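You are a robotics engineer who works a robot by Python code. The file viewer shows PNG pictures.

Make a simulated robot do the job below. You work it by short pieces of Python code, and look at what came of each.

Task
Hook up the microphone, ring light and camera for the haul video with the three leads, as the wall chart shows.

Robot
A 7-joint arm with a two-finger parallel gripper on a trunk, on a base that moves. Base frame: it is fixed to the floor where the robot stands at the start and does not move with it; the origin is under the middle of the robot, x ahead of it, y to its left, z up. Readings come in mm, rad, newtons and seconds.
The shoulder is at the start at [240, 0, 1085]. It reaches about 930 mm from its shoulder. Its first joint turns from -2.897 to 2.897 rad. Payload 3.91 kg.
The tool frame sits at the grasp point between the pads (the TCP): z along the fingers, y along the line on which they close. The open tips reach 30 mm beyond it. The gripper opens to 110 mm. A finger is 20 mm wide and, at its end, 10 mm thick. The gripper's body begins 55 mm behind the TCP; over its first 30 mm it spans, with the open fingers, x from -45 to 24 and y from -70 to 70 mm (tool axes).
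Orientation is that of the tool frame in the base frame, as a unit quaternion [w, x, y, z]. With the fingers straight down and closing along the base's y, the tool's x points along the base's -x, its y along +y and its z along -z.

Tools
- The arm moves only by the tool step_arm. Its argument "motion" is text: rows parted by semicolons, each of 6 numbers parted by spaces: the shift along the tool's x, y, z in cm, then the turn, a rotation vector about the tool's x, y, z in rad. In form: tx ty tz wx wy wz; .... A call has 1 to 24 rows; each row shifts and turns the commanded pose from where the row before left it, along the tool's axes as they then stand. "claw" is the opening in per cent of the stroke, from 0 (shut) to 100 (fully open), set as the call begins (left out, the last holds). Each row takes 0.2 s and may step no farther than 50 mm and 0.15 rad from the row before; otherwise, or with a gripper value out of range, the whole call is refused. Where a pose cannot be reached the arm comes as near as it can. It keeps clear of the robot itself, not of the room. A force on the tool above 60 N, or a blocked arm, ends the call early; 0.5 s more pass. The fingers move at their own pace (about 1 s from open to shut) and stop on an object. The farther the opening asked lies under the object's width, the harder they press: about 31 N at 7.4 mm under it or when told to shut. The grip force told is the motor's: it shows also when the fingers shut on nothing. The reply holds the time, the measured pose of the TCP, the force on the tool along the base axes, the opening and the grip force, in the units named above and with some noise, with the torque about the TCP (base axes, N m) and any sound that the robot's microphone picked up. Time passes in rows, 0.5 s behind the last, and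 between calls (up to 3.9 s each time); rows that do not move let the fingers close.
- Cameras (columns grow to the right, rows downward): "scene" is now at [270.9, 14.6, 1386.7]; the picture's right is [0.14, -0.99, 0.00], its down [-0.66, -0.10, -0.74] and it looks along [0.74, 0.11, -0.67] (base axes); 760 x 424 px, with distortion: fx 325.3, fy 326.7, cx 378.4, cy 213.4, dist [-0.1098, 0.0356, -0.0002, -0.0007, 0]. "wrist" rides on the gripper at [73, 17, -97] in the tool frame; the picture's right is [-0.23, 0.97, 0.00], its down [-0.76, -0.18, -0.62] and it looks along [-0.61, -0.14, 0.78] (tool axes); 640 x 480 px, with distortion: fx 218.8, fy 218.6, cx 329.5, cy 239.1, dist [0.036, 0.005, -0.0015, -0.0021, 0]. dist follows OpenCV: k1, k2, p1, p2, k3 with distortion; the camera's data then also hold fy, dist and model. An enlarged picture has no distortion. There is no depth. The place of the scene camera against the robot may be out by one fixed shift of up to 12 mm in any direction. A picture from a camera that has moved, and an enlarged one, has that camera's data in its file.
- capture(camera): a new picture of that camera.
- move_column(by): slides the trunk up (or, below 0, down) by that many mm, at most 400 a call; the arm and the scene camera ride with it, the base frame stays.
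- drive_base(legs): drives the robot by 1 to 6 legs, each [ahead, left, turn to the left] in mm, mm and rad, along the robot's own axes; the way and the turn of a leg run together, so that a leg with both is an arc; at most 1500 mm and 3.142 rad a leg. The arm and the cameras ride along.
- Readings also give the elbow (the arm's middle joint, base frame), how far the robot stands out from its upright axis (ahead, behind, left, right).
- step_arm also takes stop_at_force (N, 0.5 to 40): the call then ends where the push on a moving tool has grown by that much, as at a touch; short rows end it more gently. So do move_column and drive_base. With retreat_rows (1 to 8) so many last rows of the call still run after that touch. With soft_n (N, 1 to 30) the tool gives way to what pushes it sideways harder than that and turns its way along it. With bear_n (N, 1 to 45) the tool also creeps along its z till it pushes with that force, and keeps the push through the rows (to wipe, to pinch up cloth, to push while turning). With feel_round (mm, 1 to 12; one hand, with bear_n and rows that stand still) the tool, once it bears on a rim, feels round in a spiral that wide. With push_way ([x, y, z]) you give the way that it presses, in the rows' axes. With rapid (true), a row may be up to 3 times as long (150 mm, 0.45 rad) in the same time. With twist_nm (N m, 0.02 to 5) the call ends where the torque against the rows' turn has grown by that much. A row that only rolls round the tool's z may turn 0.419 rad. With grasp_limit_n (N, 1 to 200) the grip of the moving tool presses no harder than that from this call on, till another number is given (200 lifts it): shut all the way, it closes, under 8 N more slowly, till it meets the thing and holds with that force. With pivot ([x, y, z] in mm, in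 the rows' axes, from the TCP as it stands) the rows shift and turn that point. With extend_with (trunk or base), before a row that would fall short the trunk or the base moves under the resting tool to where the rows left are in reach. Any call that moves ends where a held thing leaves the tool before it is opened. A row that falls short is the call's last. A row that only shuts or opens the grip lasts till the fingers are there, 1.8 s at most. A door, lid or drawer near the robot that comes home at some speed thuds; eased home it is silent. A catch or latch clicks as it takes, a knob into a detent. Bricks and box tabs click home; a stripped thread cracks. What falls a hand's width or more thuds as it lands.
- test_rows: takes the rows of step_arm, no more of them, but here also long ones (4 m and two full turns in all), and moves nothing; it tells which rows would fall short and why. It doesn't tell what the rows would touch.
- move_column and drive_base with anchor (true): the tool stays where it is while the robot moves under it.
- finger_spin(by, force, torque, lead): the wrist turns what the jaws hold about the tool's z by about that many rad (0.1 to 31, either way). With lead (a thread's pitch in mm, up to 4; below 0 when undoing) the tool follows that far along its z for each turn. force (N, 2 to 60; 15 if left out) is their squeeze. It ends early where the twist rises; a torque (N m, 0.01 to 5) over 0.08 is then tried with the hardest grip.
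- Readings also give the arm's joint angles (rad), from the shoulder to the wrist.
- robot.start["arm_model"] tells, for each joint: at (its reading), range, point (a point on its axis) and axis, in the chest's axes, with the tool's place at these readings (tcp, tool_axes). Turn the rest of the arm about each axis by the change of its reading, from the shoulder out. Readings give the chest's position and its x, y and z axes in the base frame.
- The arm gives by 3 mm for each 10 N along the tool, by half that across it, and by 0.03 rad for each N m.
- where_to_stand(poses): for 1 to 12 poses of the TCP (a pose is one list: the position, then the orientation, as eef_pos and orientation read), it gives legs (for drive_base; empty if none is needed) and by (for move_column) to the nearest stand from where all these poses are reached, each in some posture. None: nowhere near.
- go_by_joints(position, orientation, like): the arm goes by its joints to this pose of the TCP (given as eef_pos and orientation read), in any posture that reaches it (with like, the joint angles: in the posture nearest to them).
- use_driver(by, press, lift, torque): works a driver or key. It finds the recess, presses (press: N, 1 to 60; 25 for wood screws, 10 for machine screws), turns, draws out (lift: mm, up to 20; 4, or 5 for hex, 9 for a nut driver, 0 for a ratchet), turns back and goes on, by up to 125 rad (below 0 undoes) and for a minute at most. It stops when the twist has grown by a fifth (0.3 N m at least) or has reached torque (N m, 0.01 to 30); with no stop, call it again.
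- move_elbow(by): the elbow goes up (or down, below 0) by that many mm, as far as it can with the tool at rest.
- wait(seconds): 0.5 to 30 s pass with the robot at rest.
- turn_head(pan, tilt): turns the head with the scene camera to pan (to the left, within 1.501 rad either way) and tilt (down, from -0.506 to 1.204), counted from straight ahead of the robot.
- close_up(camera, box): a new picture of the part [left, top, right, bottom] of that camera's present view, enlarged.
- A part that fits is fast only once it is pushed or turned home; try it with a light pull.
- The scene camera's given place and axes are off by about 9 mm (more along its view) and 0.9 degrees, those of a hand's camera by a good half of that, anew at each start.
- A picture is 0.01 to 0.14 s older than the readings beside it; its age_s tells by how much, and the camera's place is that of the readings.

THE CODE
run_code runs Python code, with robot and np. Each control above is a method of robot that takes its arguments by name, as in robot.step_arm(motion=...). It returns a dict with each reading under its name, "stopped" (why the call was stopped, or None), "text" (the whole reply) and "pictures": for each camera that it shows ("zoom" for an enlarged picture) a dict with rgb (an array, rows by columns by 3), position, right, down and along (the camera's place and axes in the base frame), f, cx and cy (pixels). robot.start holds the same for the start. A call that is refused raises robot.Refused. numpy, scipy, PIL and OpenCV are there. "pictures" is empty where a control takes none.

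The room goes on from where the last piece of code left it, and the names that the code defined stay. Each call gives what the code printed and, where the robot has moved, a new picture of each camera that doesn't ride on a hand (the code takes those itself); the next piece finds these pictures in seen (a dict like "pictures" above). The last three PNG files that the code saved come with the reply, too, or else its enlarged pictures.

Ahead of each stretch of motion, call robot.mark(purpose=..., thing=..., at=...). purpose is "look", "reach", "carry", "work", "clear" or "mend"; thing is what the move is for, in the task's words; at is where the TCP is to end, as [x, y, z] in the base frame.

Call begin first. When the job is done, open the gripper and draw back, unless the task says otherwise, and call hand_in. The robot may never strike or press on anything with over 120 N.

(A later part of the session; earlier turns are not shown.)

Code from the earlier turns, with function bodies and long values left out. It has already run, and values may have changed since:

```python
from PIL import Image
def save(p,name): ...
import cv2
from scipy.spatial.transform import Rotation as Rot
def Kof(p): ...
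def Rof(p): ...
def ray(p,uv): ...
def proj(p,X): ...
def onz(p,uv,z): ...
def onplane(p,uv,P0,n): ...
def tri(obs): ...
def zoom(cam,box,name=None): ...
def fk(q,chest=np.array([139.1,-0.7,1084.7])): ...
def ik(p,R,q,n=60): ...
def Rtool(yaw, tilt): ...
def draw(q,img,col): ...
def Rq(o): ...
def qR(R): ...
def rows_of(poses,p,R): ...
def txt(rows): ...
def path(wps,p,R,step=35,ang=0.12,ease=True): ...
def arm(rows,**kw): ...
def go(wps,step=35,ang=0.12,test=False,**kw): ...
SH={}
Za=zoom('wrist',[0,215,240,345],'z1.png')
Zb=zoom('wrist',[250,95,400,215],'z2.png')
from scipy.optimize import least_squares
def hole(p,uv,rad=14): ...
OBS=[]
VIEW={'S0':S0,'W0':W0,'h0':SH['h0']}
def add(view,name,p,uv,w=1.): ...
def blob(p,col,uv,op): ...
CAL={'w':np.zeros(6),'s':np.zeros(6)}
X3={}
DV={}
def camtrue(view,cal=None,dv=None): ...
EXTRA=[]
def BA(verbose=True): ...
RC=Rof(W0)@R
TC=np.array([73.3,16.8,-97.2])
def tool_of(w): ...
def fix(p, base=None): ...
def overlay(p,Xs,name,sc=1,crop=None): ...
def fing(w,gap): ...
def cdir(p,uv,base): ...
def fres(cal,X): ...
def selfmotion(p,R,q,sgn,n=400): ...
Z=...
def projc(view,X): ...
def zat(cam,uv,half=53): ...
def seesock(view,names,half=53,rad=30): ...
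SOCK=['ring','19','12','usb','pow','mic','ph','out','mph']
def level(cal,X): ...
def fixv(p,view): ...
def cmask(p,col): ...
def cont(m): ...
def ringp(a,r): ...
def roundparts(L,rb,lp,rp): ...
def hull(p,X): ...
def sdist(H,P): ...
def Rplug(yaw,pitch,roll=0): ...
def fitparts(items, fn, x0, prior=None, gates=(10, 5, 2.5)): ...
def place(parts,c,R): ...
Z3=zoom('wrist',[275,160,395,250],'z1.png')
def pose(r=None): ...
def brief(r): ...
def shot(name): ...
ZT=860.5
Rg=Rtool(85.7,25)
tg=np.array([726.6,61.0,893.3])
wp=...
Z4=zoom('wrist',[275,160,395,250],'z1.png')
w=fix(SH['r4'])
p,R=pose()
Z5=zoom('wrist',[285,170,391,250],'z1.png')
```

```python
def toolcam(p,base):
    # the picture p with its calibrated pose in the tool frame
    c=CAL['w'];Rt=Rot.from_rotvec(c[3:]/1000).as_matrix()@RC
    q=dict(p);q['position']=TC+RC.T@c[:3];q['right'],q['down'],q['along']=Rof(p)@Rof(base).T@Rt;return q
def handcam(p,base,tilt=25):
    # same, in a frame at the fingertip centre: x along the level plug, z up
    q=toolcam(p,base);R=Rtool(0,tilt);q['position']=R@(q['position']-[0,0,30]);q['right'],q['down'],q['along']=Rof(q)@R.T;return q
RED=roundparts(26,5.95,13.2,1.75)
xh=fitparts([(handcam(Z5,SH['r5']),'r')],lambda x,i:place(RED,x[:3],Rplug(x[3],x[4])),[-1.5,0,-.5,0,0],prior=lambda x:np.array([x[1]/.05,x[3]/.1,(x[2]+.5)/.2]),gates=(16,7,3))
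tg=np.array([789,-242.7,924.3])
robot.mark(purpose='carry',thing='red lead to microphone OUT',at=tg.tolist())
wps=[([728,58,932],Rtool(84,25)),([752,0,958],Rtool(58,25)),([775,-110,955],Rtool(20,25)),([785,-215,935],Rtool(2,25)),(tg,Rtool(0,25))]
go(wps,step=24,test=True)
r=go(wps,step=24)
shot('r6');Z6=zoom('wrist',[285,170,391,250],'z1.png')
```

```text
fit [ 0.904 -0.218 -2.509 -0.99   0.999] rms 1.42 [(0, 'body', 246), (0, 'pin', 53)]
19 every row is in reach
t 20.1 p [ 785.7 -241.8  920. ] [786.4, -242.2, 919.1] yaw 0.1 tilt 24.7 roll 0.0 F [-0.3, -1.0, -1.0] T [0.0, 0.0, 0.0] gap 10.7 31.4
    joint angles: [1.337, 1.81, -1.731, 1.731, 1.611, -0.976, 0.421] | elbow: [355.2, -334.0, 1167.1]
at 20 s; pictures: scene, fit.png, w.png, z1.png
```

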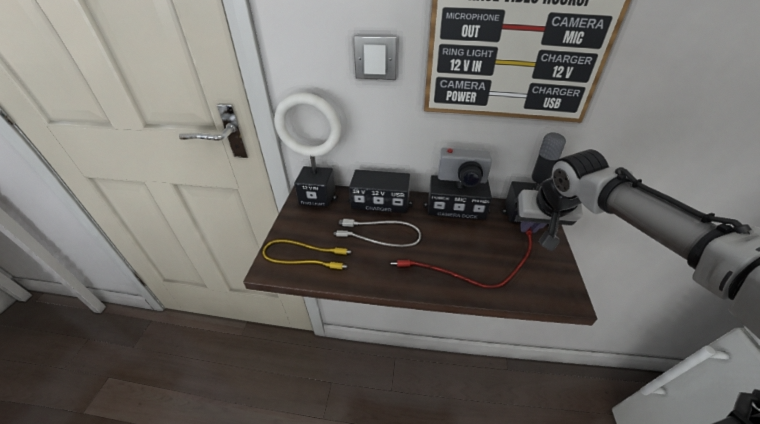

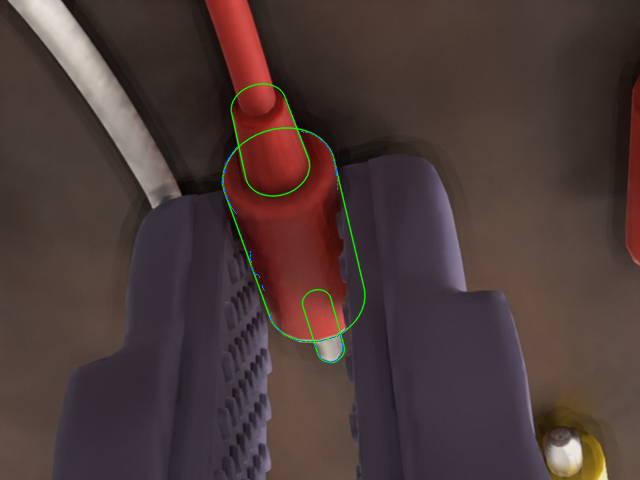

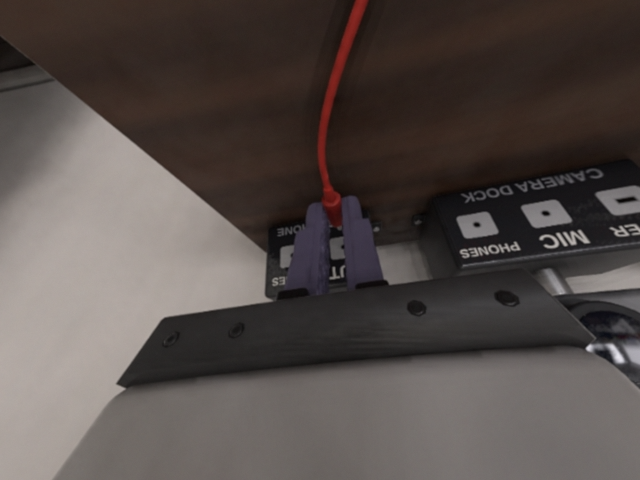

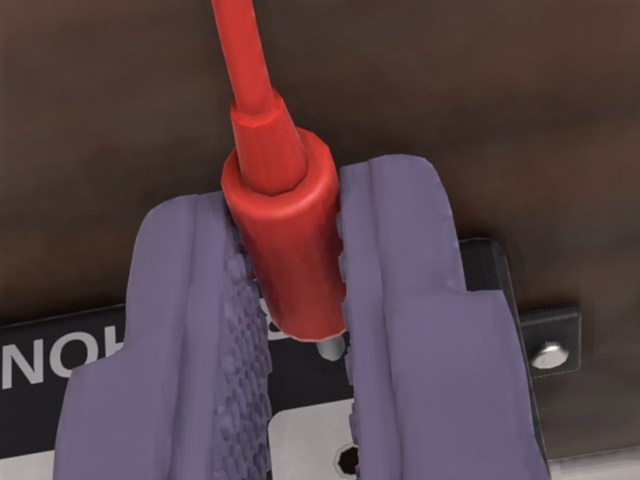

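```python
import inspect
DVS=np.array([.7,.7,.7,1.,1.,1.])
def BA(verbose=True):
    names=sorted({o[1] for o in OBS if sum(x[1]==o[1] for x in OBS)>=2});views=sorted({o[0] for o in OBS})
    ob=[o for o in OBS if o[1] in names];nv=len(views)
    RV=np.array([Rof(VIEW[v]) for v in views]);PV=np.array([VIEW[v]['position'] for v in views]);isS=np.array([v[0]=='S' for v in views])
    iv=np.array([views.index(o[0]) for o in ob]);ix=np.array([names.index(o[1]) for o in ob]);Dd=np.array([o[2] for o in ob]);Ww=np.array([o[3] for o in ob])
    def un(x): return {'w':x[:6],'s':x[6:12]},{v:x[12+6*i:18+6*i] for i,v in enumerate(views)},{n:x[12+6*nv+3*i:15+6*nv+3*i] for i,n in enumerate(names)}
    def res(x):
        cal,dv,X=un(x);dvv=x[12:12+6*nv].reshape(-1,6);c=dvv+np.where(isS[:,None],x[6:12],x[:6])
        O=PV+np.einsum('vji,vj->vi',RV,c[:,:3]);R=Rot.from_rotvec(c[:,3:]/1000).as_matrix()@RV
        v=np.einsum('nij,nj->ni',R[iv],x[12+6*nv:].reshape(-1,3)[ix]-O[iv]);v/=np.linalg.norm(v,axis=1)[:,None]
        r=[(np.cross(v,Dd)*Ww[:,None]/0.0005).ravel(),cal['w']/[3,3,3,6,6,6],cal['s']/[8,8,8,10,10,10],(dvv/DVS).ravel()]
        for f in EXTRA:r.append(np.atleast_1d(f(cal,X)))
        return np.concatenate(r)
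    x0=np.concatenate([CAL['w'],CAL['s']]+[DV.get(v,np.zeros(6)) for v in views]+[X3[n] for n in names])
    s=least_squares(res,x0,loss='soft_l1',f_scale=2);cal,dv,X=un(s.x);CAL.update(cal);DV.update(dv);X3.update(X)
    sd=np.sqrt(np.diag(np.linalg.inv(s.jac.T@s.jac)));sc,_,sX=un(sd)
    e=np.linalg.norm(s.fun[:3*len(ob)].reshape(-1,3),axis=1)
    print('wrist',CAL['w'],'rms %.2f'%np.sqrt((e**2).mean()),[(o[0],o[1],round(float(x),1)) for o,x in zip(ob,e) if x>2.5])
    if verbose:
        for n in names:print(n,X3[n],sX[n])
def level(cal,X):
    z=np.array([X[n] for n in SOCK if n in X]);return np.r_[(z[:,2]-z[:,2].mean())/0.2,(z[:,0]-z[:,0].mean())/0.5]
EXTRA[:]=[fres,level]
for v in ('r2','r4','r5'):
    for n in ('usb','12'):
        g=projc(v,X3[n])[0];add(v,n,SH[v],hole(SH[v],g,12 if n=='usb' else 7),.6)
seesock('r6',['ph','mic'],rad=35)
Zo=zoom('wrist',[300,205,380,265],'z1.png')
VIEW['S2']=robot.capture(camera='scene')['pictures']['scene'];seesock('S2',['ring','19','12','usb','pow','mic','ph'],63,18)
BA();print({k:v.round(1) for k,v in DV.items()})
print(proj(fixv(Zo,'r6'),X3['out']))
it=[(fixv(Zb,'h0'),'r'),(fixv(Z,'r1'),'r'),(fixv(Z3,'r3'),'r'),(fixv(Z4,'r4'),'r')]
xr=fitparts(it,lambda x,i:place(roundparts(*x[5:9]),x[:3],Rplug(x[3],x[4])),[727.6,72.8,866.4,85.7,0,26,6,13.2,1.7],gates=(14,7,3))
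```

```text
r6 ph [326.8 242.5] [312.7 238.6]
r6 mic [331.2 246.3] [310.  243.2]
S2 ring [387.1 216.2] [387.2 216.3]
S2 19 [382.4 214. ] [382.6 214.1]
S2 12 [380.8 214. ] [381.1 213.8]
S2 usb [381.  214.6] [381.9 214.3]
S2 pow [375.9 213.7] [376.5 213.7]
S2 mic [373.5 214.3] [373.9 214.3]
S2 ph [377.1 215. ] [377.4 214.8]
wrist [-2.878 -1.431 -0.232 -8.398  0.256 10.394] rms 0.22 []
12 [846.832  98.325 896.13 ] [0.595 0.639 0.512]
19 [846.943 144.103 896.022] [0.582 0.66  0.515]
mic [846.972 -91.323 896.025] [0.623 0.699 0.518]
out [ 846.909 -243.042  896.065] [0.746 1.049 0.545]
ph [ 846.9   -137.199  896.055] [0.702 0.679 0.542]
pow [846.918 -45.315 896.064] [0.667 0.631 0.537]
ring [846.917 262.702 896.065] [0.659 0.827 0.537]
usb [846.832  52.386 896.13 ] [0.665 0.567 0.514]
{'S0': array([ 0. ,  0. , -0. ,  0. , -0.1,  0. ]), 'W0': array([-0.1, -0.3, -0. , -0.3,  0.2,  0.1]), 'h0': array([ 0.2, -0.4,  0.1, -0.3, -0.2,  0.1]), 'S1': array([-0. , -0. , -0.1, -0. ,  0. , -0.1]), 'r1': array([-0.1,  0.3, -0.5,  0.2,  0.1,  0.1]), 'r3': array([ 0.4, -0.3,  1.2, -0.2, -0.2, -0.1]), 'S2': array([-0.1,  0. ,  0. ,  0. ,  0.1, -0. ]), 'r2': array([-0.5, -0.2, -0.4, -0. ,  0.2, -0.1]), 'r4': array([-0.1,  0.6, -0.5,  0.3,  0.1,  0.1]), 'r5': array([-0.6, -0.6, -0.2, -0.2,  0.2, -0.2]), 'r6': array([ 0.6,  0.2, -0.5,  0. , -0.3, -0. ])}
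[[346.947 334.352]]
fit [727.581  73.549 865.947  85.873   1.045  25.78    5.97   13.053   1.698] rms 1.09 [(0, 'body', 187), (0, 'pin', 79), (1, 'body', 257), (1, 'pin', 45), (2, 'body', 383), (2, 'pin', 42), (3, 'body', 368), (3, 'pin', 52)]
at 20 s; pictures: z1.png
```

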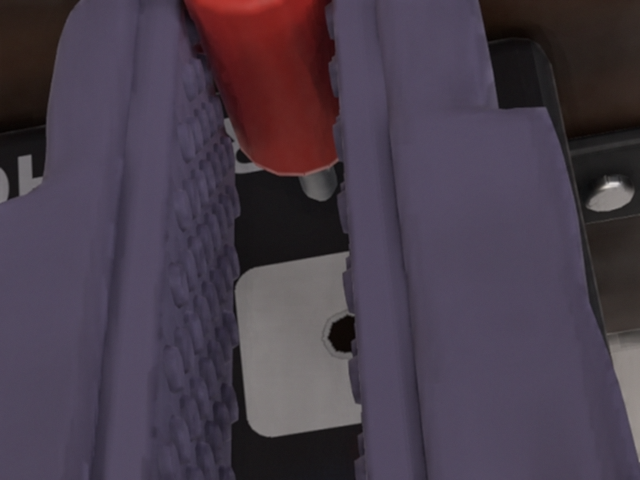

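```python
add('r6','out',Zo,(346.5,334.3),.7);BA(False)
ZT=860.0;RED=roundparts(26,5.95,13.1,1.72)
def tooltrue(view):
    o,R=camtrue(view);c=CAL['w'];Rt=Rot.from_rotvec(c[3:]/1000).as_matrix()@RC
    Rw=R.T@Rt;return o-Rw@(TC+RC.T@c[:3]),Rw
x5=fitparts([(fixv(Z5,'r5'),'r')],lambda x,i:place(RED,x[:3],Rplug(x[3],x[4])),[727.5,73.5,866,85.7,0],prior=lambda x:np.array([(x[2]-866)/.02]),gates=(14,5,2))
p5,R5=tooltrue('r5');Rl=Rtool(0,25)
ch=Rl@(R5.T@(x5[:3]-p5)-[0,0,30]);ah=Rl@R5.T@Rplug(x5[3],x5[4])[:,0];print(p5,'centre in hand',ch,'axis',ah,'tip',ch+26.1*ah)
x6=fitparts([(handcam(Z6,SH['r6']),'r')],lambda x,i:place(RED,x[:3],Rplug(x[3],x[4])),[*ch,0,0],prior=lambda x:np.array([(x[0]-ch[0])/.02]),gates=(12,5,2))
x6b=fitparts([(handcam(Z6,SH['r6']),'r')],lambda x,i:place(RED,x[:3],Rplug(x[3],x[4])),[*ch,0,0],gates=(12,5,2))
p6,R6=tooltrue('r6');print(p6)
def tipw(xh,Lt,view=None,pr=None,tilt=25):
    p,R=pr or tooltrue(view);Rl=Rtool(0,tilt);a=Rplug(xh[3],xh[4])[:,0]
    return p+R@(Rl.T@(xh[:3]+Lt*a)+[0,0,30]),R@Rl.T@a
print(tipw(x6,26.1,'r6'),tipw(x6b,26.1,'r6'),X3['out'])
```

```text
wrist [-2.867 -1.432 -0.232 -8.39   0.316 10.406] rms 0.22 []
fit [729.356  73.89  866.003  84.111   2.53 ] rms 1.10 [(0, 'body', 147), (0, 'pin', 39)]
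[728.307  61.368 895.257] centre in hand [-0.123  0.133 -2.07 ] axis [ 0.999 -0.023  0.044] tip [25.945 -0.456 -0.931]
fit [-0.123  0.246 -1.97   1.257  2.315] rms 0.92 [(0, 'body', 270), (0, 'pin', 43)]
fit [-0.042  0.236 -2.023  1.274  2.444] rms 0.94 [(0, 'body', 271), (0, 'pin', 45)]
[ 785.636 -241.449  920.284]
(array([ 824.126, -240.515,  891.995]), array([0.999, 0.024, 0.036])) (array([ 824.204, -240.517,  891.999]), array([0.999, 0.025, 0.038])) [ 846.897 -243.08   896.069]
at 20 s; pictures: fit.png
```

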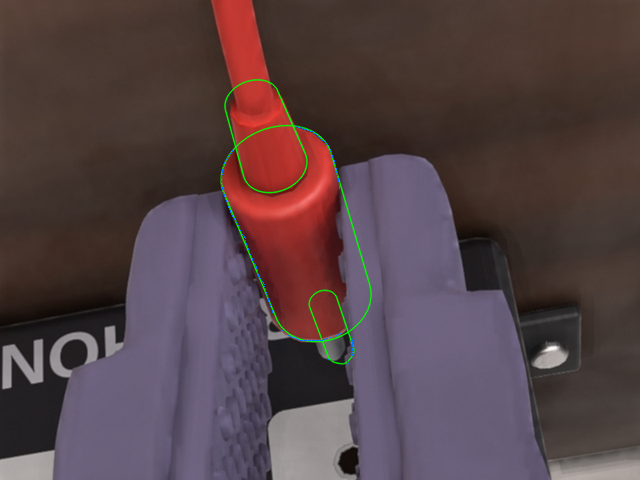

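```python
def cmask(p,col):
    a=cv2.GaussianBlur(p['rgb'].astype(np.float32),(0,0),0.8);r_,g_,b_=a[...,0],a[...,1],a[...,2]
    if col=='m':
        m=(g_>MT[0])&(abs(r_-g_)<MT[1])&(b_-g_<9)&(g_-b_<22)
        return cv2.morphologyEx(m.astype(np.uint8),cv2.MORPH_OPEN,np.ones((4,4),np.uint8))>0
    return {'r':(r_-g_>42),'y':(g_-b_>45),'w':(np.minimum(g_,b_)>100)&(b_-g_<9)}[col]
MT=[58,18]
print(Z6['rgb'][350,330],Z6['rgb'][375,330],Z6['rgb'][350,370],Z5['rgb'][350,330],Z5['rgb'][385,330])
x6=fitparts([(handcam(Z6,SH['r6']),'r')],lambda x,i:place(RED,x[:3],Rplug(x[3],x[4])),[-.1,0,-2,-.5,1],prior=lambda x:np.array([(x[0]+.1)/.05,x[1]/.05]),gates=(8,4,2))
print(tipw(x6,26.1,'r6'),X3['out'])
```

```text
[113 110 112] [30 28 30] [107  95 122] [185 177 170] [95 76 68]
fit [-0.114  0.012 -2.056 -0.135  1.56 ] rms 0.91 [(0, 'body', 252), (0, 'pin', 41)]
(array([ 824.153, -241.381,  891.564]), array([1.   , 0.   , 0.022])) [ 846.897 -243.08   896.069]
at 20 s; pictures: fit.png
```

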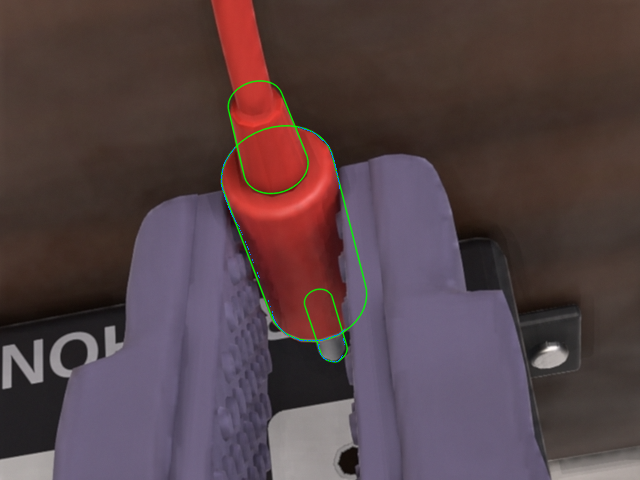

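```python
def rel(ds,**kw):
    # world shifts, one per row, orientation kept
    p,R=pose();return arm([np.r_[R.T@np.array(d,float)/10,0,0,0] for d in ds],**kw)
t,a=tipw(x6,26.1,'r6');d=X3['out']-[4,0,0]-t
robot.mark(purpose='carry',thing='red lead to microphone OUT',at=(p6+d).tolist())
r=rel([d*[.3,.5,.5],d*[.45,.4,.4],d*[.25,.1,.1]])
shot('r7');Z7=zoom('wrist',[285,170,391,250],'z1.png');seesock('r7',['ph','mic'],rad=35);BA(False)
t,a=tipw(x6,26.1,'r7');print(t,a,X3['out']-t,proj(fixv(Z7,'r7'),X3['out']))
```

```text
t 21.3 p [ 805.8 -242.4  925. ] [805.2, -244.0, 924.2] yaw 0.2 tilt 24.8 roll 0.1 F [0.8, -0.5, 0.2] T [-0.01, -0.02, 0.01] gap 10.7 30.8
    joint angles: [1.286, 1.817, -1.737, 1.656, 1.646, -0.984, 0.387] | elbow: [373.3, -324.7, 1165.3]
r7 ph [329.8 243.7] [335.4 249.8]
r7 mic [329.7 244.3] [334.1 250.8]
wrist [-2.926 -1.462 -0.201 -8.19   0.03  10.649] rms 0.22 []
[ 844.016 -242.594  895.819] [1.    0.001 0.023] [ 2.99  -0.246  0.369] [[337.496 368.602]]
at 21 s; pictures: scene, w.png, z1.png
```

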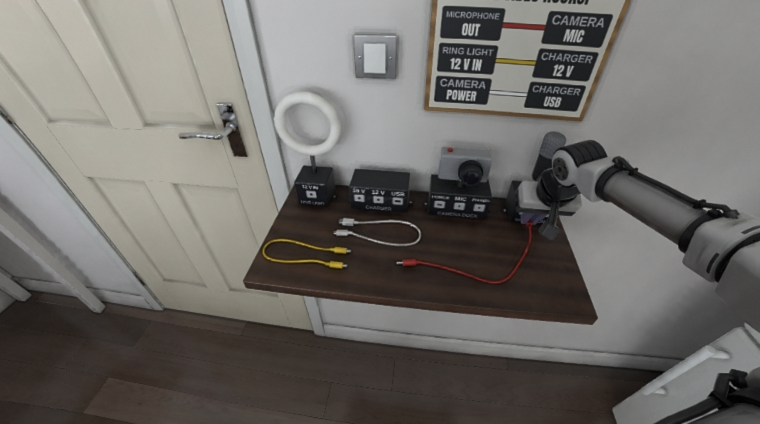

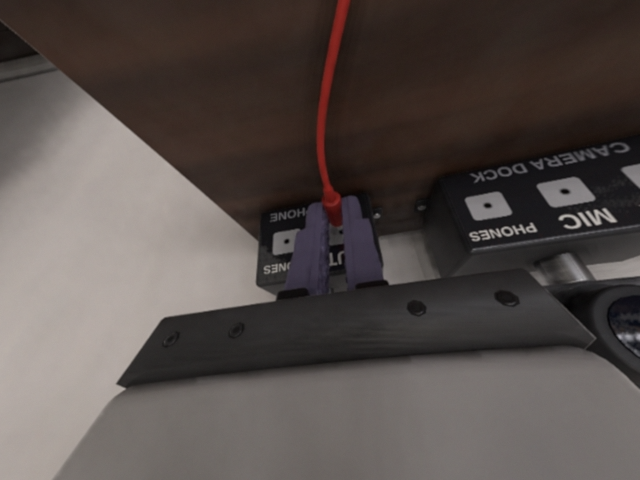

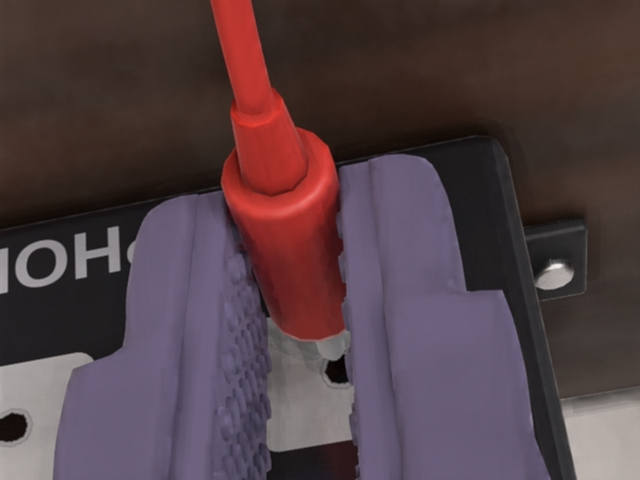

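```python
robot.mark(purpose='work',thing='red lead into microphone OUT',at=[822,-243,925])
r=rel([(2,-.3,.2)]+[(2,0,0)]*8,stop_at_force=10)
shot('r8');Z8=zoom('wrist',[285,170,391,250],'z1.png');seesock('r8',['ph','mic'],rad=35);BA(False)
t,a=tipw(x6,26.1,'r8');print(t,a,X3['out']-t)
```

```text
t 23.9 p [ 818.1 -243.7  925.4] [818.6, -243.7, 923.8] yaw 0.3 tilt 24.5 roll 0.2 F [-2.0, 0.2, 0.3] T [0.0, 0.05, -0.01] gap 10.6 31.2
    joint angles: [1.25, 1.799, -1.73, 1.6, 1.653, -1.004, 0.361] | elbow: [382.7, -322.9, 1158.5] | stopped in row 9: the force on the tool changed by as much as was asked; the commanded pose now lies on the row's line, as far along as the tool got
r8 ph [328.6 243.6] [324.  240.2]
r8 mic [333.3 244.5] [331.1 239.9]
wrist [-2.875 -1.446 -0.219 -8.297  0.307 10.497] rms 0.24 []
[ 856.835 -242.984  896.698] [1.    0.004 0.018] [-9.907 -0.042 -0.553]
at 24 s; pictures: scene, w.png, z1.png
```

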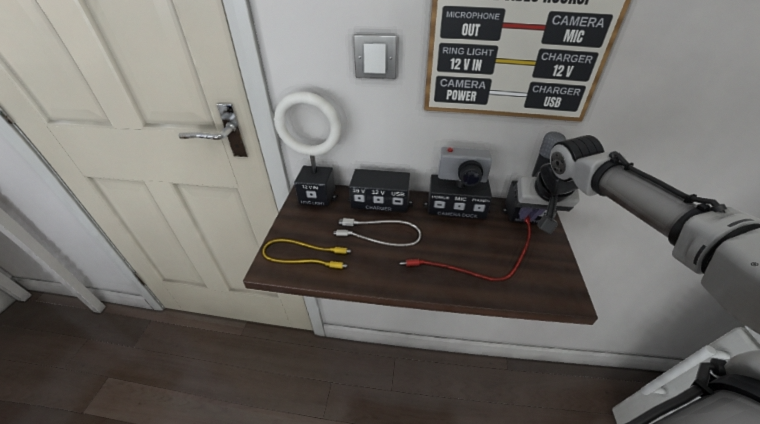

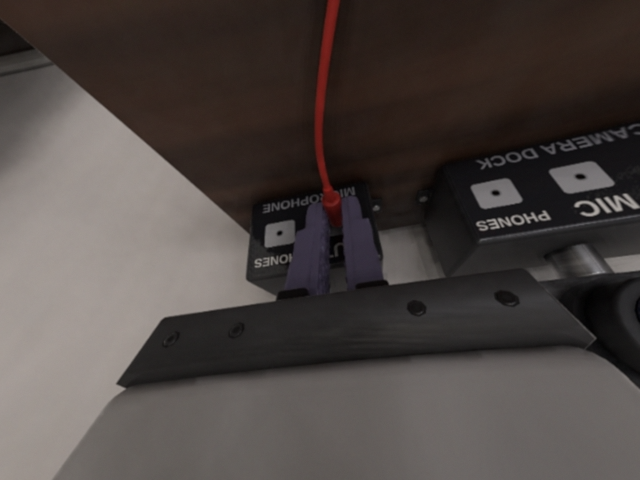

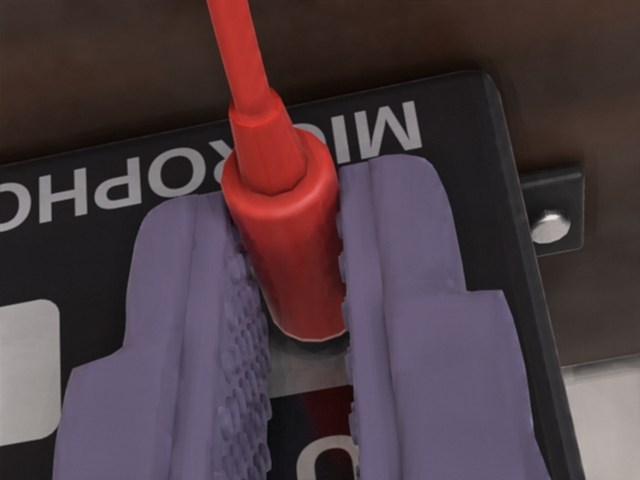

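```python
r=rel([(1.5,0,-.15)]*6,stop_at_force=22)
shot('r9');Z9=zoom('wrist',[285,170,391,250],'z1.png');seesock('r9',['ph','mic'],rad=35);BA(False)
t,a=tipw(x6,26.1,'r9');print(t,a,X3['out']-t)
```

```text
t 25.3 p [ 823.7 -244.4  925. ] [822.9, -244.3, 923.4] yaw 0.1 tilt 23.9 roll 0.3 F [-15.4, 4.2, 2.0] T [0.13, 0.33, 0.08] gap 10.6 30.3
    joint angles: [1.23, 1.792, -1.73, 1.574, 1.656, -1.018, 0.356] | elbow: [390.7, -322.1, 1158.5] | heard: snap
r9 ph [326.9 244.9] [308.9 247.6]
r9 mic [351.1 246.9] [329.7 250.2]
wrist [-2.852 -1.433 -0.365 -8.306  0.436 10.421] rms 0.24 []
[ 861.493 -243.062  896.051] [1.    0.002 0.008] [-14.483  -0.274   0.063]
at 25 s; pictures: scene, w.png, z1.png
```

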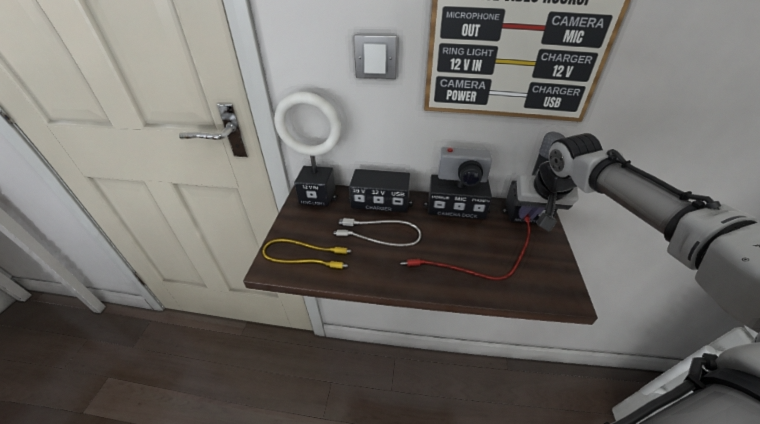

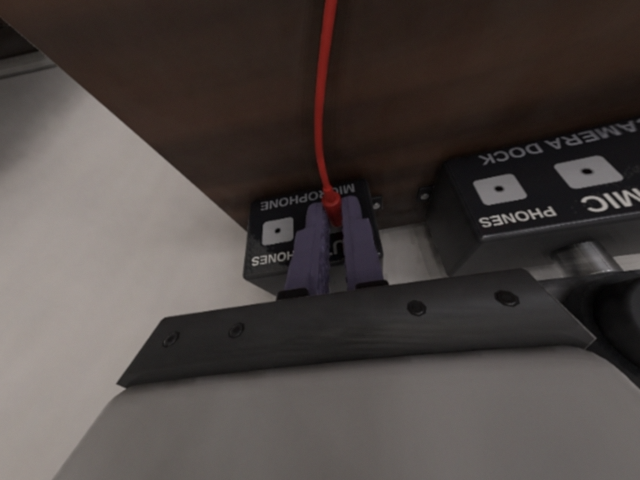

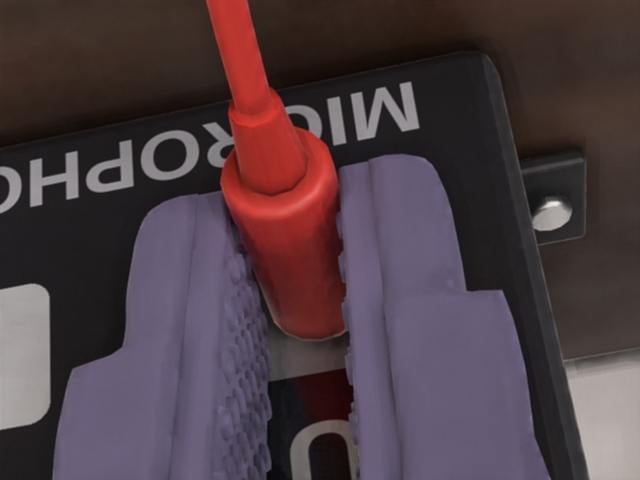

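```python
robot.mark(purpose='work',thing='red lead in microphone OUT, light pull',at=[821,-243.5,924.5])
r=rel([(-2.3,.4,.2),(-2.2,.3,.2),(0,0,0),(0,0,0)])
shot('r10');Z10=zoom('wrist',[285,170,391,250],'z1.png');seesock('r10',['ph','mic'],rad=35);BA(False)
t,a=tipw(x6,26.1,'r10');print(t,a,X3['out']-t)
VIEW['S3']=robot.capture(camera='scene')['pictures']['scene'];seesock('S3',['ring','19','12','usb','pow','mic','ph'],63,18);BA(False)
Zs=zoom('scene',[360,235,486,305],'z2.png')
```

```text
t 26.2 p [ 824.6 -243.7  924.3] [822.7, -244.3, 923.1] yaw 0.2 tilt 24.4 roll 0.2 F [-3.7, 2.2, 1.4] T [0.03, 0.06, 0.05] gap 10.6 31.1
    mean force: [-3.66, 1.89, 1.28] | joint angles: [1.239, 1.792, -1.728, 1.587, 1.646, -1.009, 0.363] | elbow: [387.8, -322.5, 1160.2]
r10 ph [329.7 245.2] [315.8 250. ]
r10 mic [351.8 247. ] [331.5 253.4]
wrist [-2.862 -1.427 -0.476 -8.283  0.386 10.416] rms 0.25 []
[ 862.075 -242.88   895.679] [1.    0.003 0.017] [-14.958  -0.614   0.418]
S3 ring [386.9 214.9] [387.1 215.1]
S3 19 [382.8 212.7] [382.9 212.8]
S3 12 [381.4 215.9] [381.5 216. ]
S3 usb [382.  212.9] [382.3 212.8]
S3 pow [376.9 215.5] [377.1 215.3]
S3 mic [375.  213.2] [374.9 213.1]
S3 ph [372.6 213.8] [373.1 213.9]
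wrist [-2.866 -1.422 -0.483 -8.309  0.353 10.424] rms 0.24 []
at 26 s; pictures: scene, w.png, z1.png, z2.png
```

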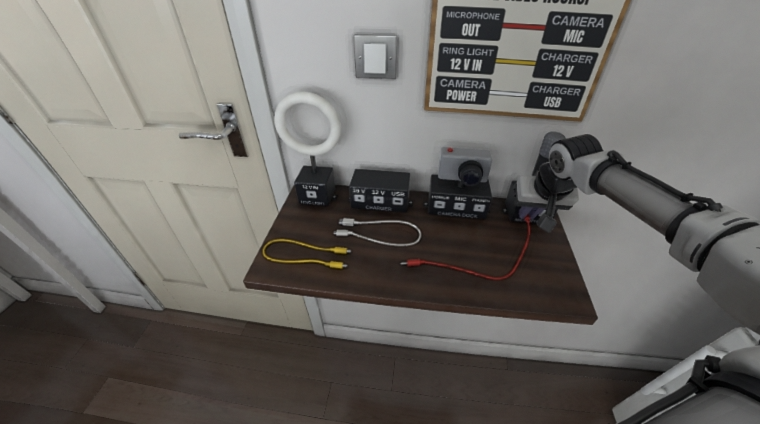

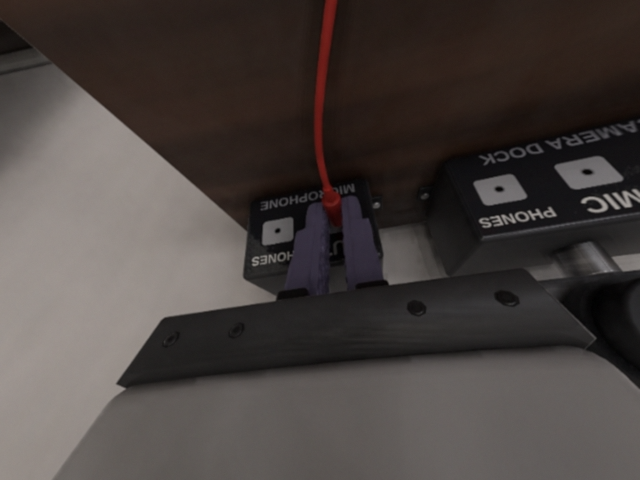

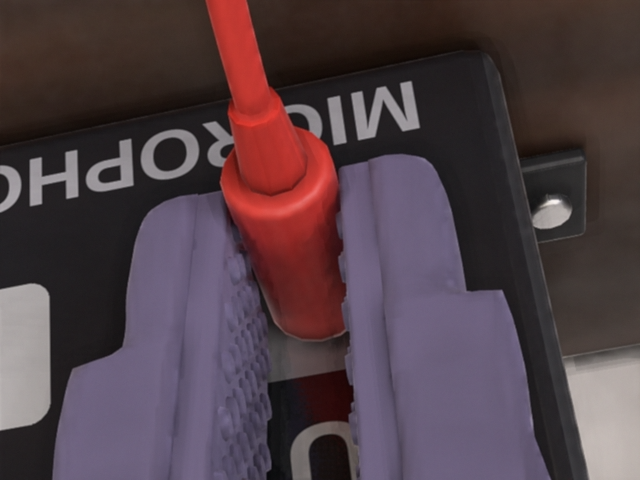

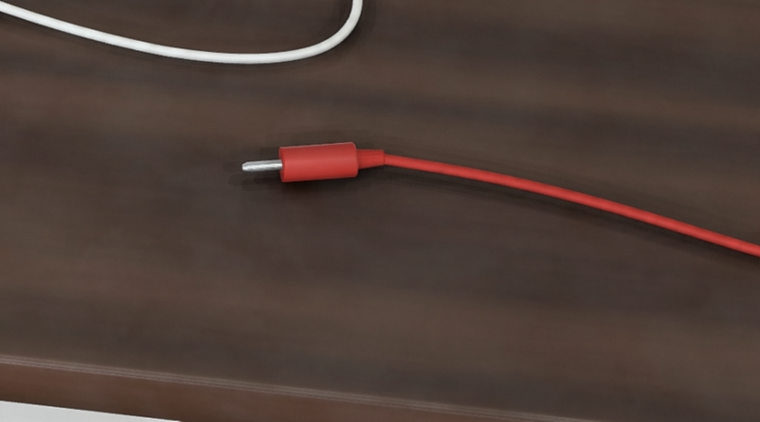

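```python
r=rel([(-2.7,.4,.2),(0,0,0),(0,0,0)])
shot('r11');Z11=zoom('wrist',[285,170,391,250],'z1.png');print(hole(Z11,(0,360)),np.abs(Z11['rgb'].astype(float).mean(2)-Z10['rgb'].astype(float).mean(2)).mean())
MT[:]=[90,22]
q=fixv(Zs,'S3');c=onz(q,(319,162),866);t=onz(q,(243,166),866);yaw=np.degrees(np.arctan2(*(t-c)[1::-1]))
x=fitparts([(q,'r')],lambda x,i:place(RED,[x[0],x[1],866],Rplug(x[2],0)),[c[0],c[1],yaw],gates=(8,4,2))
for uv in [(385,157),(500,180),(600,205),(750,249),(250,58),(330,45),(357,10),(100,38)]:print(onz(q,uv,862))
```

```text
t 26.9 p [ 823.2 -243.7  925.6] [822.2, -244.6, 924.2] yaw 0.2 tilt 25.0 roll 0.1 F [4.0, 0.5, -1.3] T [0.0, -0.05, 0.03] gap 10.6 31.1
    mean force: [4.59, 0.48, -0.73] | joint angles: [1.244, 1.792, -1.728, 1.595, 1.637, -1.0, 0.37] | elbow: [386.9, -324.5, 1159.8]
[  3.058 353.349] 2.8798328993055557
fit [692.959   4.869 102.832] rms 0.49 [(0, 'body', 148), (0, 'pin', 59)]
[701.342 -18.61  862.   ]
[696.105 -58.52  862.   ]
[689.468 -92.344 862.   ]
[ 677.082 -141.212  862.   ]
[742.153  32.253 862.   ]
[752.393   3.212 862.   ]
[771.698  -6.055 862.   ]
[745.166  88.774 862.   ]
at 27 s; pictures: scene, w.png, z1.png, fit.png
```

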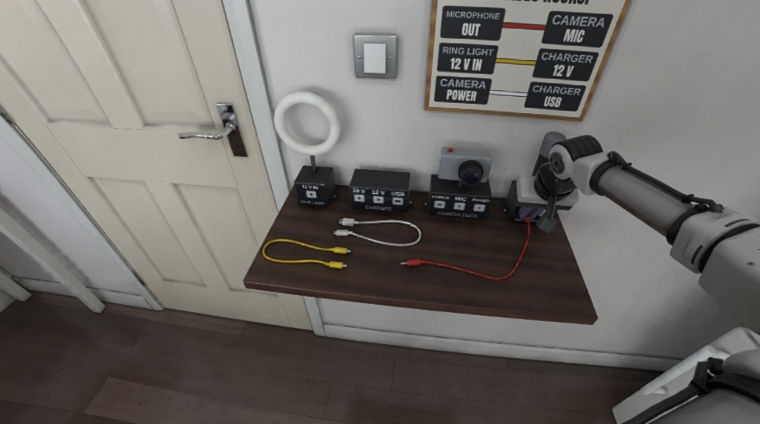

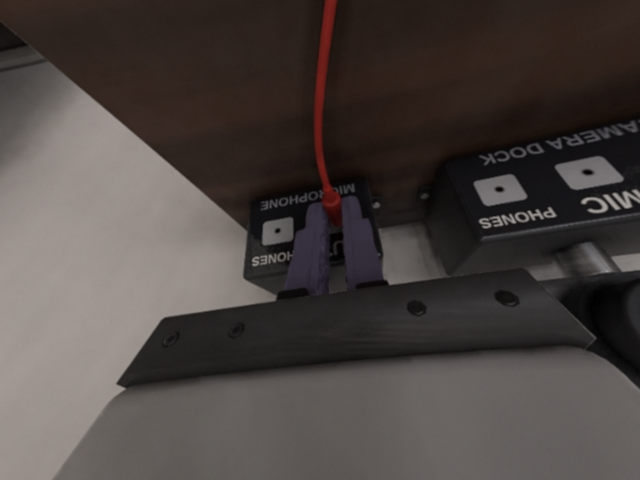

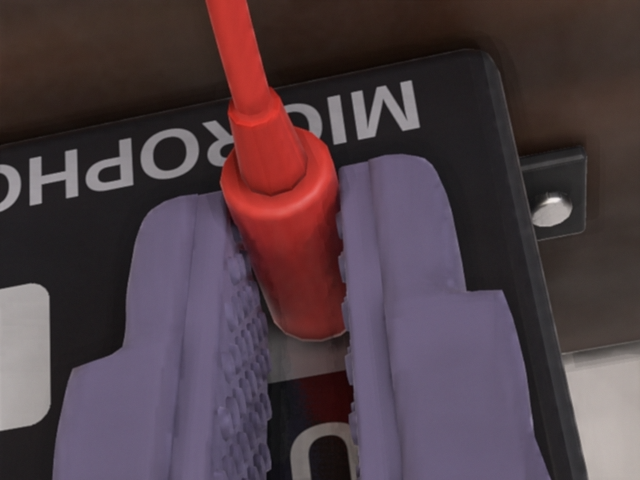

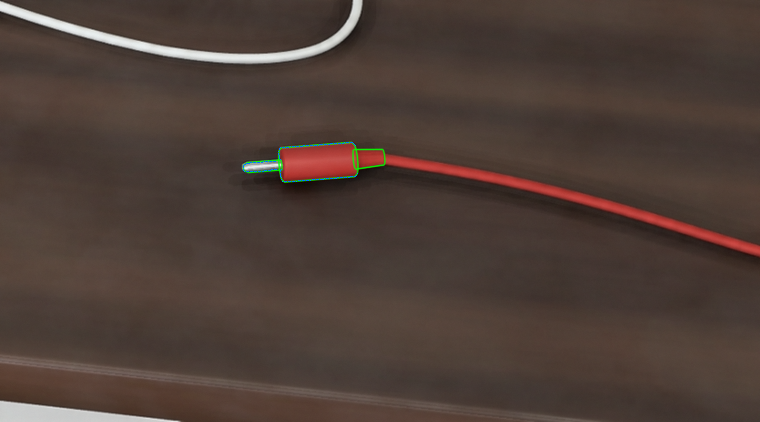

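```python
Zl=zoom('scene',[405,135,531,225],'z2.png')
def grasp_pose(c,yaw,tilt,a=1.,clear=1.2):
    R=Rtool(yaw,tilt);f=np.array([np.cos(np.radians(yaw)),np.sin(np.radians(yaw)),0])
    tip=np.array([c[0],c[1],ZT+clear+10*np.sin(np.radians(tilt))])+a*f
    return tip-30*R[:,2],R
def release_and_go(wps,claw,step=32,ang=.12,relax=1.4):
    p,R=pose();p=p+[-1.4,0,0]
    pre=[np.r_[R.T@np.array([relax,0,0])/10,0,0,0],np.zeros(6),np.zeros(6)]
    p=p+[relax,0,0]
    rows=pre+path([(p+[-12,0,24],R)]+wps,p,R,step,ang)
    t=robot.test_rows(motion=txt(rows))['text'];print(len(rows),t);assert 'every row' in t
    return arm(rows,claw=claw)
g,Rg=grasp_pose([693,4.9],102.8,25);hv=g+[0,0,32]
robot.mark(purpose='reach',thing='red lead, second plug',at=hv.tolist())
r=release_and_go([([775,-200,975],Rtool(15,25)),([715,-70,965],Rtool(75,25)),(hv,Rg)],claw=24,ang=.13)
shot('q1');Zq1=zoom('wrist',[275,135,395,225],'z1.png')
```

```text
20 every row is in reach
t 31.3 p [694.5  -7.8 924.5] [694.3, -7.8, 922.9] yaw 102.3 tilt 24.9 roll 0.4 F [0.2, 0.1, 0.4] T [0.0, 0.01, 0.0] gap 26.6 0.1
    joint angles: [1.129, 1.58, -1.522, 1.873, 1.976, -1.401, -1.066] | elbow: [423.8, -310.1, 1094.3]
at 31 s; pictures: scene, z2.png, w.png, z1.png
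```

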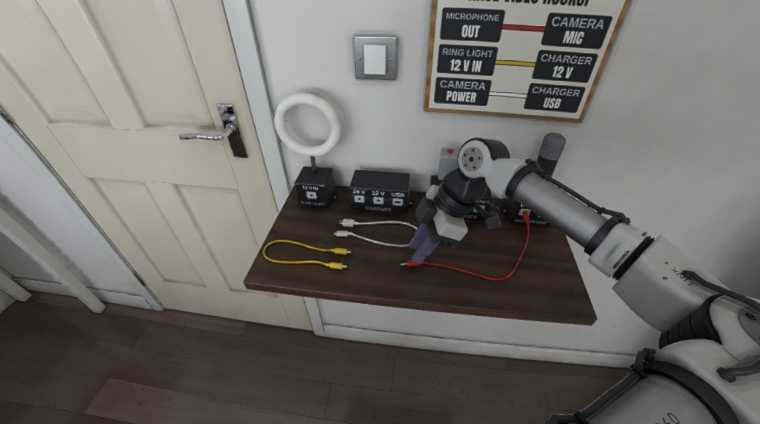

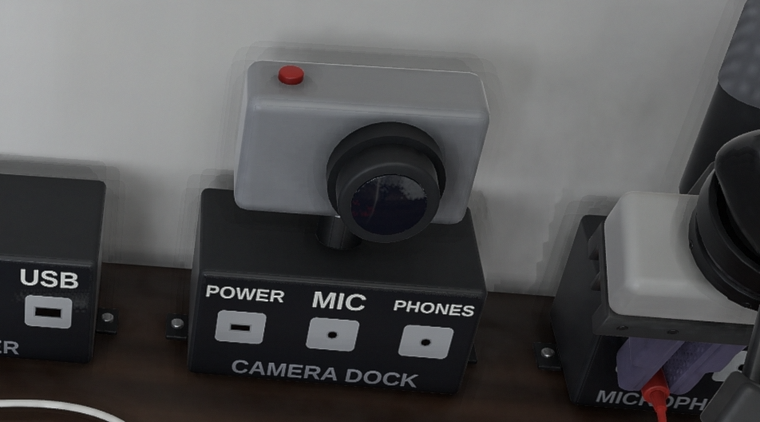

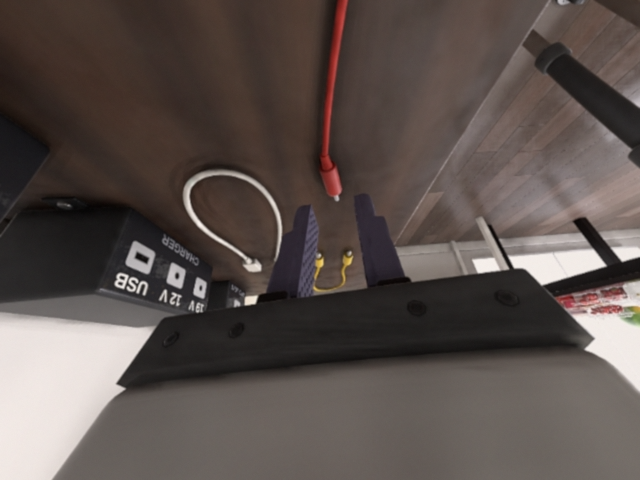

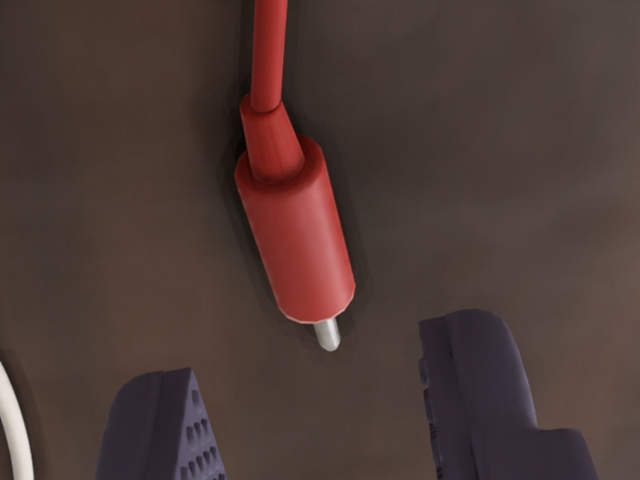

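```python
seesock('q1',['usb','12','19'],rad=35);BA(False)
x=fitparts([(fixv(Zq1,'q1'),'r')],lambda x,i:place(RED,[x[0],x[1],866],Rplug(x[2],x[3])),[693,4.9,102.8,0],gates=(14,5,2))
print(tooltrue('q1')[0],hv)
print('lens',tri([(fixv(Za,'h0'),(374,317)),(fixv(Zl,'S3'),(389,203))]))
L=tri([(fixv(Za,'h0'),(374,317)),(fixv(Zl,'S3'),(389,203))])[0]
print([onplane(fixv(Zl,'S3'),uv,L,[1,0,0]).round(1) for uv in [(388,243),(336,200),(440,202),(390,160)]])
```

```text
q1 usb [312.9 242.8] [321.6 243.7]
q1 12 [317.5 242. ] [324.4 243.2]
q1 19 [317.8 242.5] [323.7 244.3]
wrist [-2.838 -1.337 -0.615 -8.78   0.555 10.358] rms 0.26 []
fit [691.814   5.941 102.856   1.245] rms 0.48 [(0, 'body', 375), (0, 'pin', 62)]
[695.241  -8.035 924.363] [695.587  -6.488 924.615]
lens (array([ 840.202, -103.744,  982.609]), [0.5, 0.5])
[array([ 840.2, -107.1,  960.3]), array([840.2, -79.4, 982.7]), array([ 840.2, -125.8,  985.6]), array([ 840.2,  -99.6, 1006.6])]
at 31 s; pictures: fit.png
```

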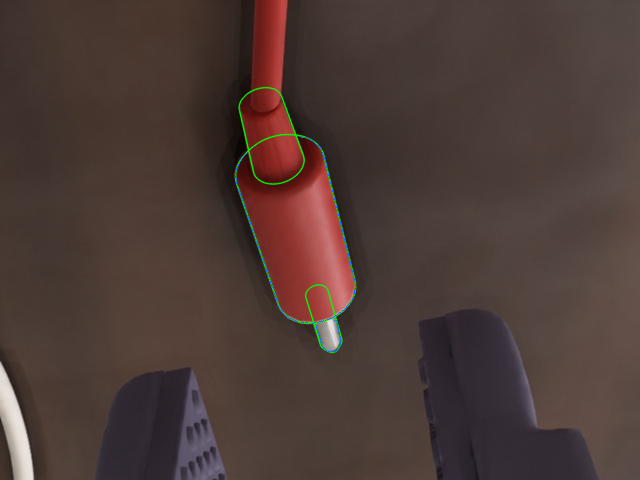

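```python
VIEW['S4']=robot.capture(camera='scene')['pictures']['scene'];seesock('S4',['ring','19','12','usb'],63,18);BA(False)
Zh=zoom('scene',[380,165,520,275]);p,R=tooltrue('q1');q=fixv(Zh,'S4')
im=cv2.resize(Zh['rgb'],None,fx=2,fy=2)
for y in (25,-25):
  for z in (-55,-70,-85,-100,-115):
    uv=proj(q,p+R@[-45,y,z])[0]*2;cv2.circle(im,tuple(uv.astype(int)),3,(0,255,0) if y>0 else (255,255,0),-1);cv2.putText(im,str(z),tuple(uv.astype(int)),0,.4,(0,255,0))
for X in [(-24,70,-55),(24,70,-55),(-10,13.3,30),(10,13.3,30),(-10,-13.3,30)]:
    uv=proj(q,p+R@X)[0]*2;cv2.circle(im,tuple(uv.astype(int)),3,(255,0,255),-1)
Image.fromarray(im).save('z1.png')
```

```text
S4 ring [387.6 214.1] [387.5 214. ]
S4 19 [382.8 214.7] [382.7 214.6]
S4 12 [381.3 214.5] [381.2 214.3]
S4 usb [381.7 215.1] [381.9 214.9]
wrist [-2.838 -1.336 -0.622 -8.786  0.541 10.362] rms 0.25 []
at 31 s; pictures: z1.png
```

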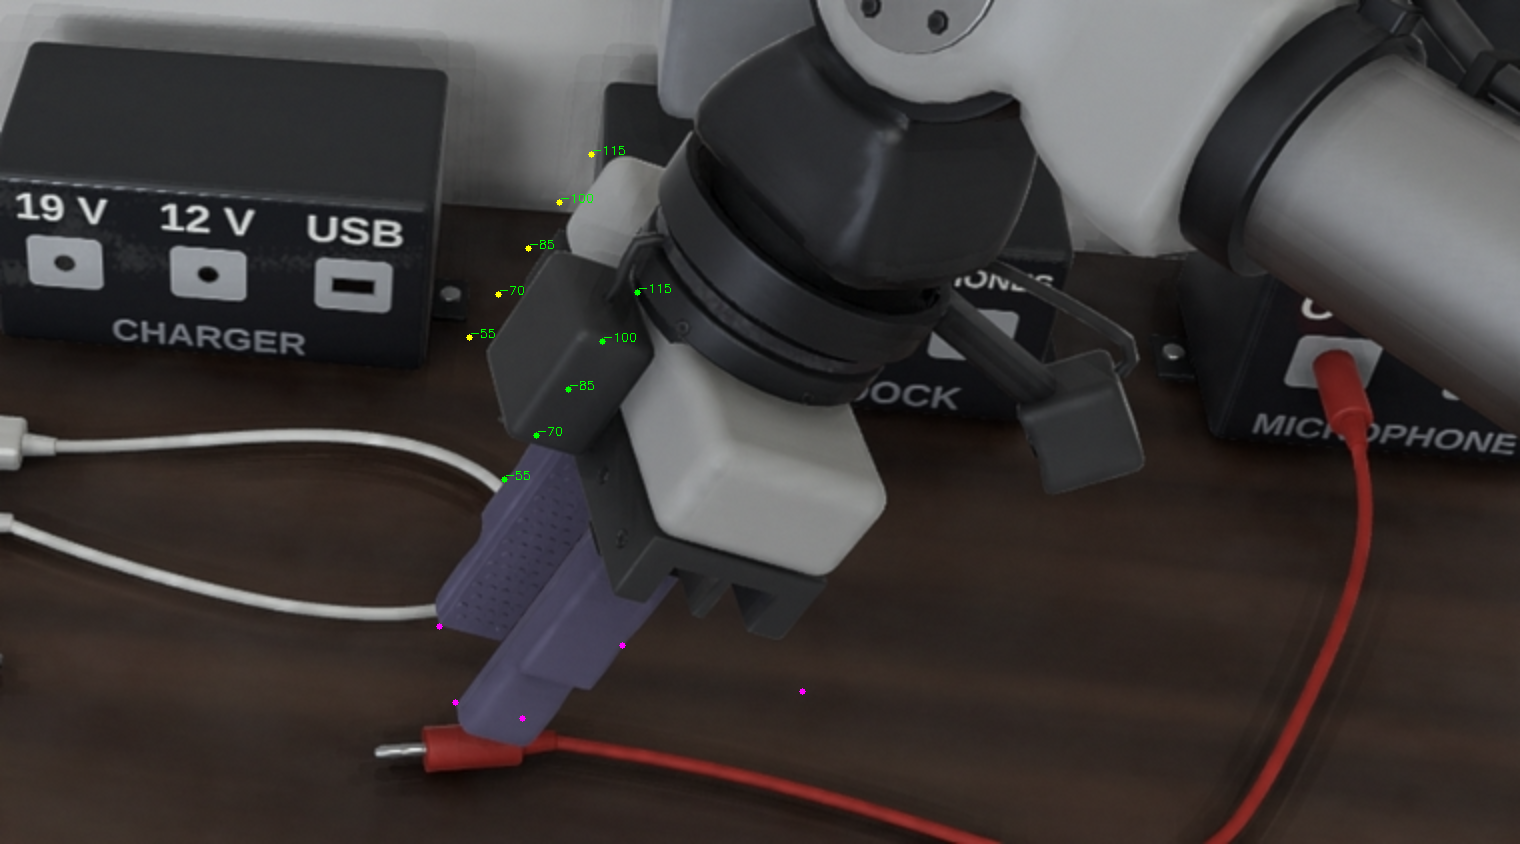

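```python
def gofrom(view,wps,step=30,ang=.12,extra=[],**kw):
    p,R=tooltrue(view);rows=path(wps,p,R,step,ang)+extra
    t=robot.test_rows(motion=txt(rows))['text'];assert 'every row' in t,t
    return arm(rows,**kw)
g,Rg=grasp_pose(x[:2],x[2],25,a=0.8,clear=1.2)
robot.mark(purpose='reach',thing='red lead, second plug',at=g.tolist())
r=gofrom('q1',[(g,Rg)],step=9);print(g)
shot('q2');Zq2=zoom('wrist',[285,170,391,250],'z1.png')
if abs(r['wrist_force'][2])<6:
    r=arm([np.zeros(6)],claw=0)
    shot('q3');Zq3=zoom('wrist',[285,170,391,250],'z2.png')
```

```text
t 32.4 p [693.3  -4.  892.1] [693.5, -4.9, 891.2] yaw 103.1 tilt 25.0 roll -0.1 F [0.3, 0.1, 1.2] T [0.01, 0.03, 0.03] gap 26.6 0.1
    joint angles: [1.127, 1.545, -1.574, 1.883, 1.923, -1.36, -1.084] | elbow: [427.0, -310.9, 1077.3]
[694.457  -5.64  892.615]
t 33.4 p [693.2  -3.8 892.1] [693.4, -4.8, 891.2] yaw 103.1 tilt 25.0 roll -0.2 F [0.0, -0.2, 0.1] T [-0.01, 0.0, 0.0] gap 10.8 31.4
    mean force: [-0.07, 0.0, 0.2] | joint angles: [1.127, 1.545, -1.574, 1.883, 1.923, -1.358, -1.084] | elbow: [427.0, -310.9, 1077.3]
at 33 s; pictures: scene, z1.png, w.png, z2.png
```

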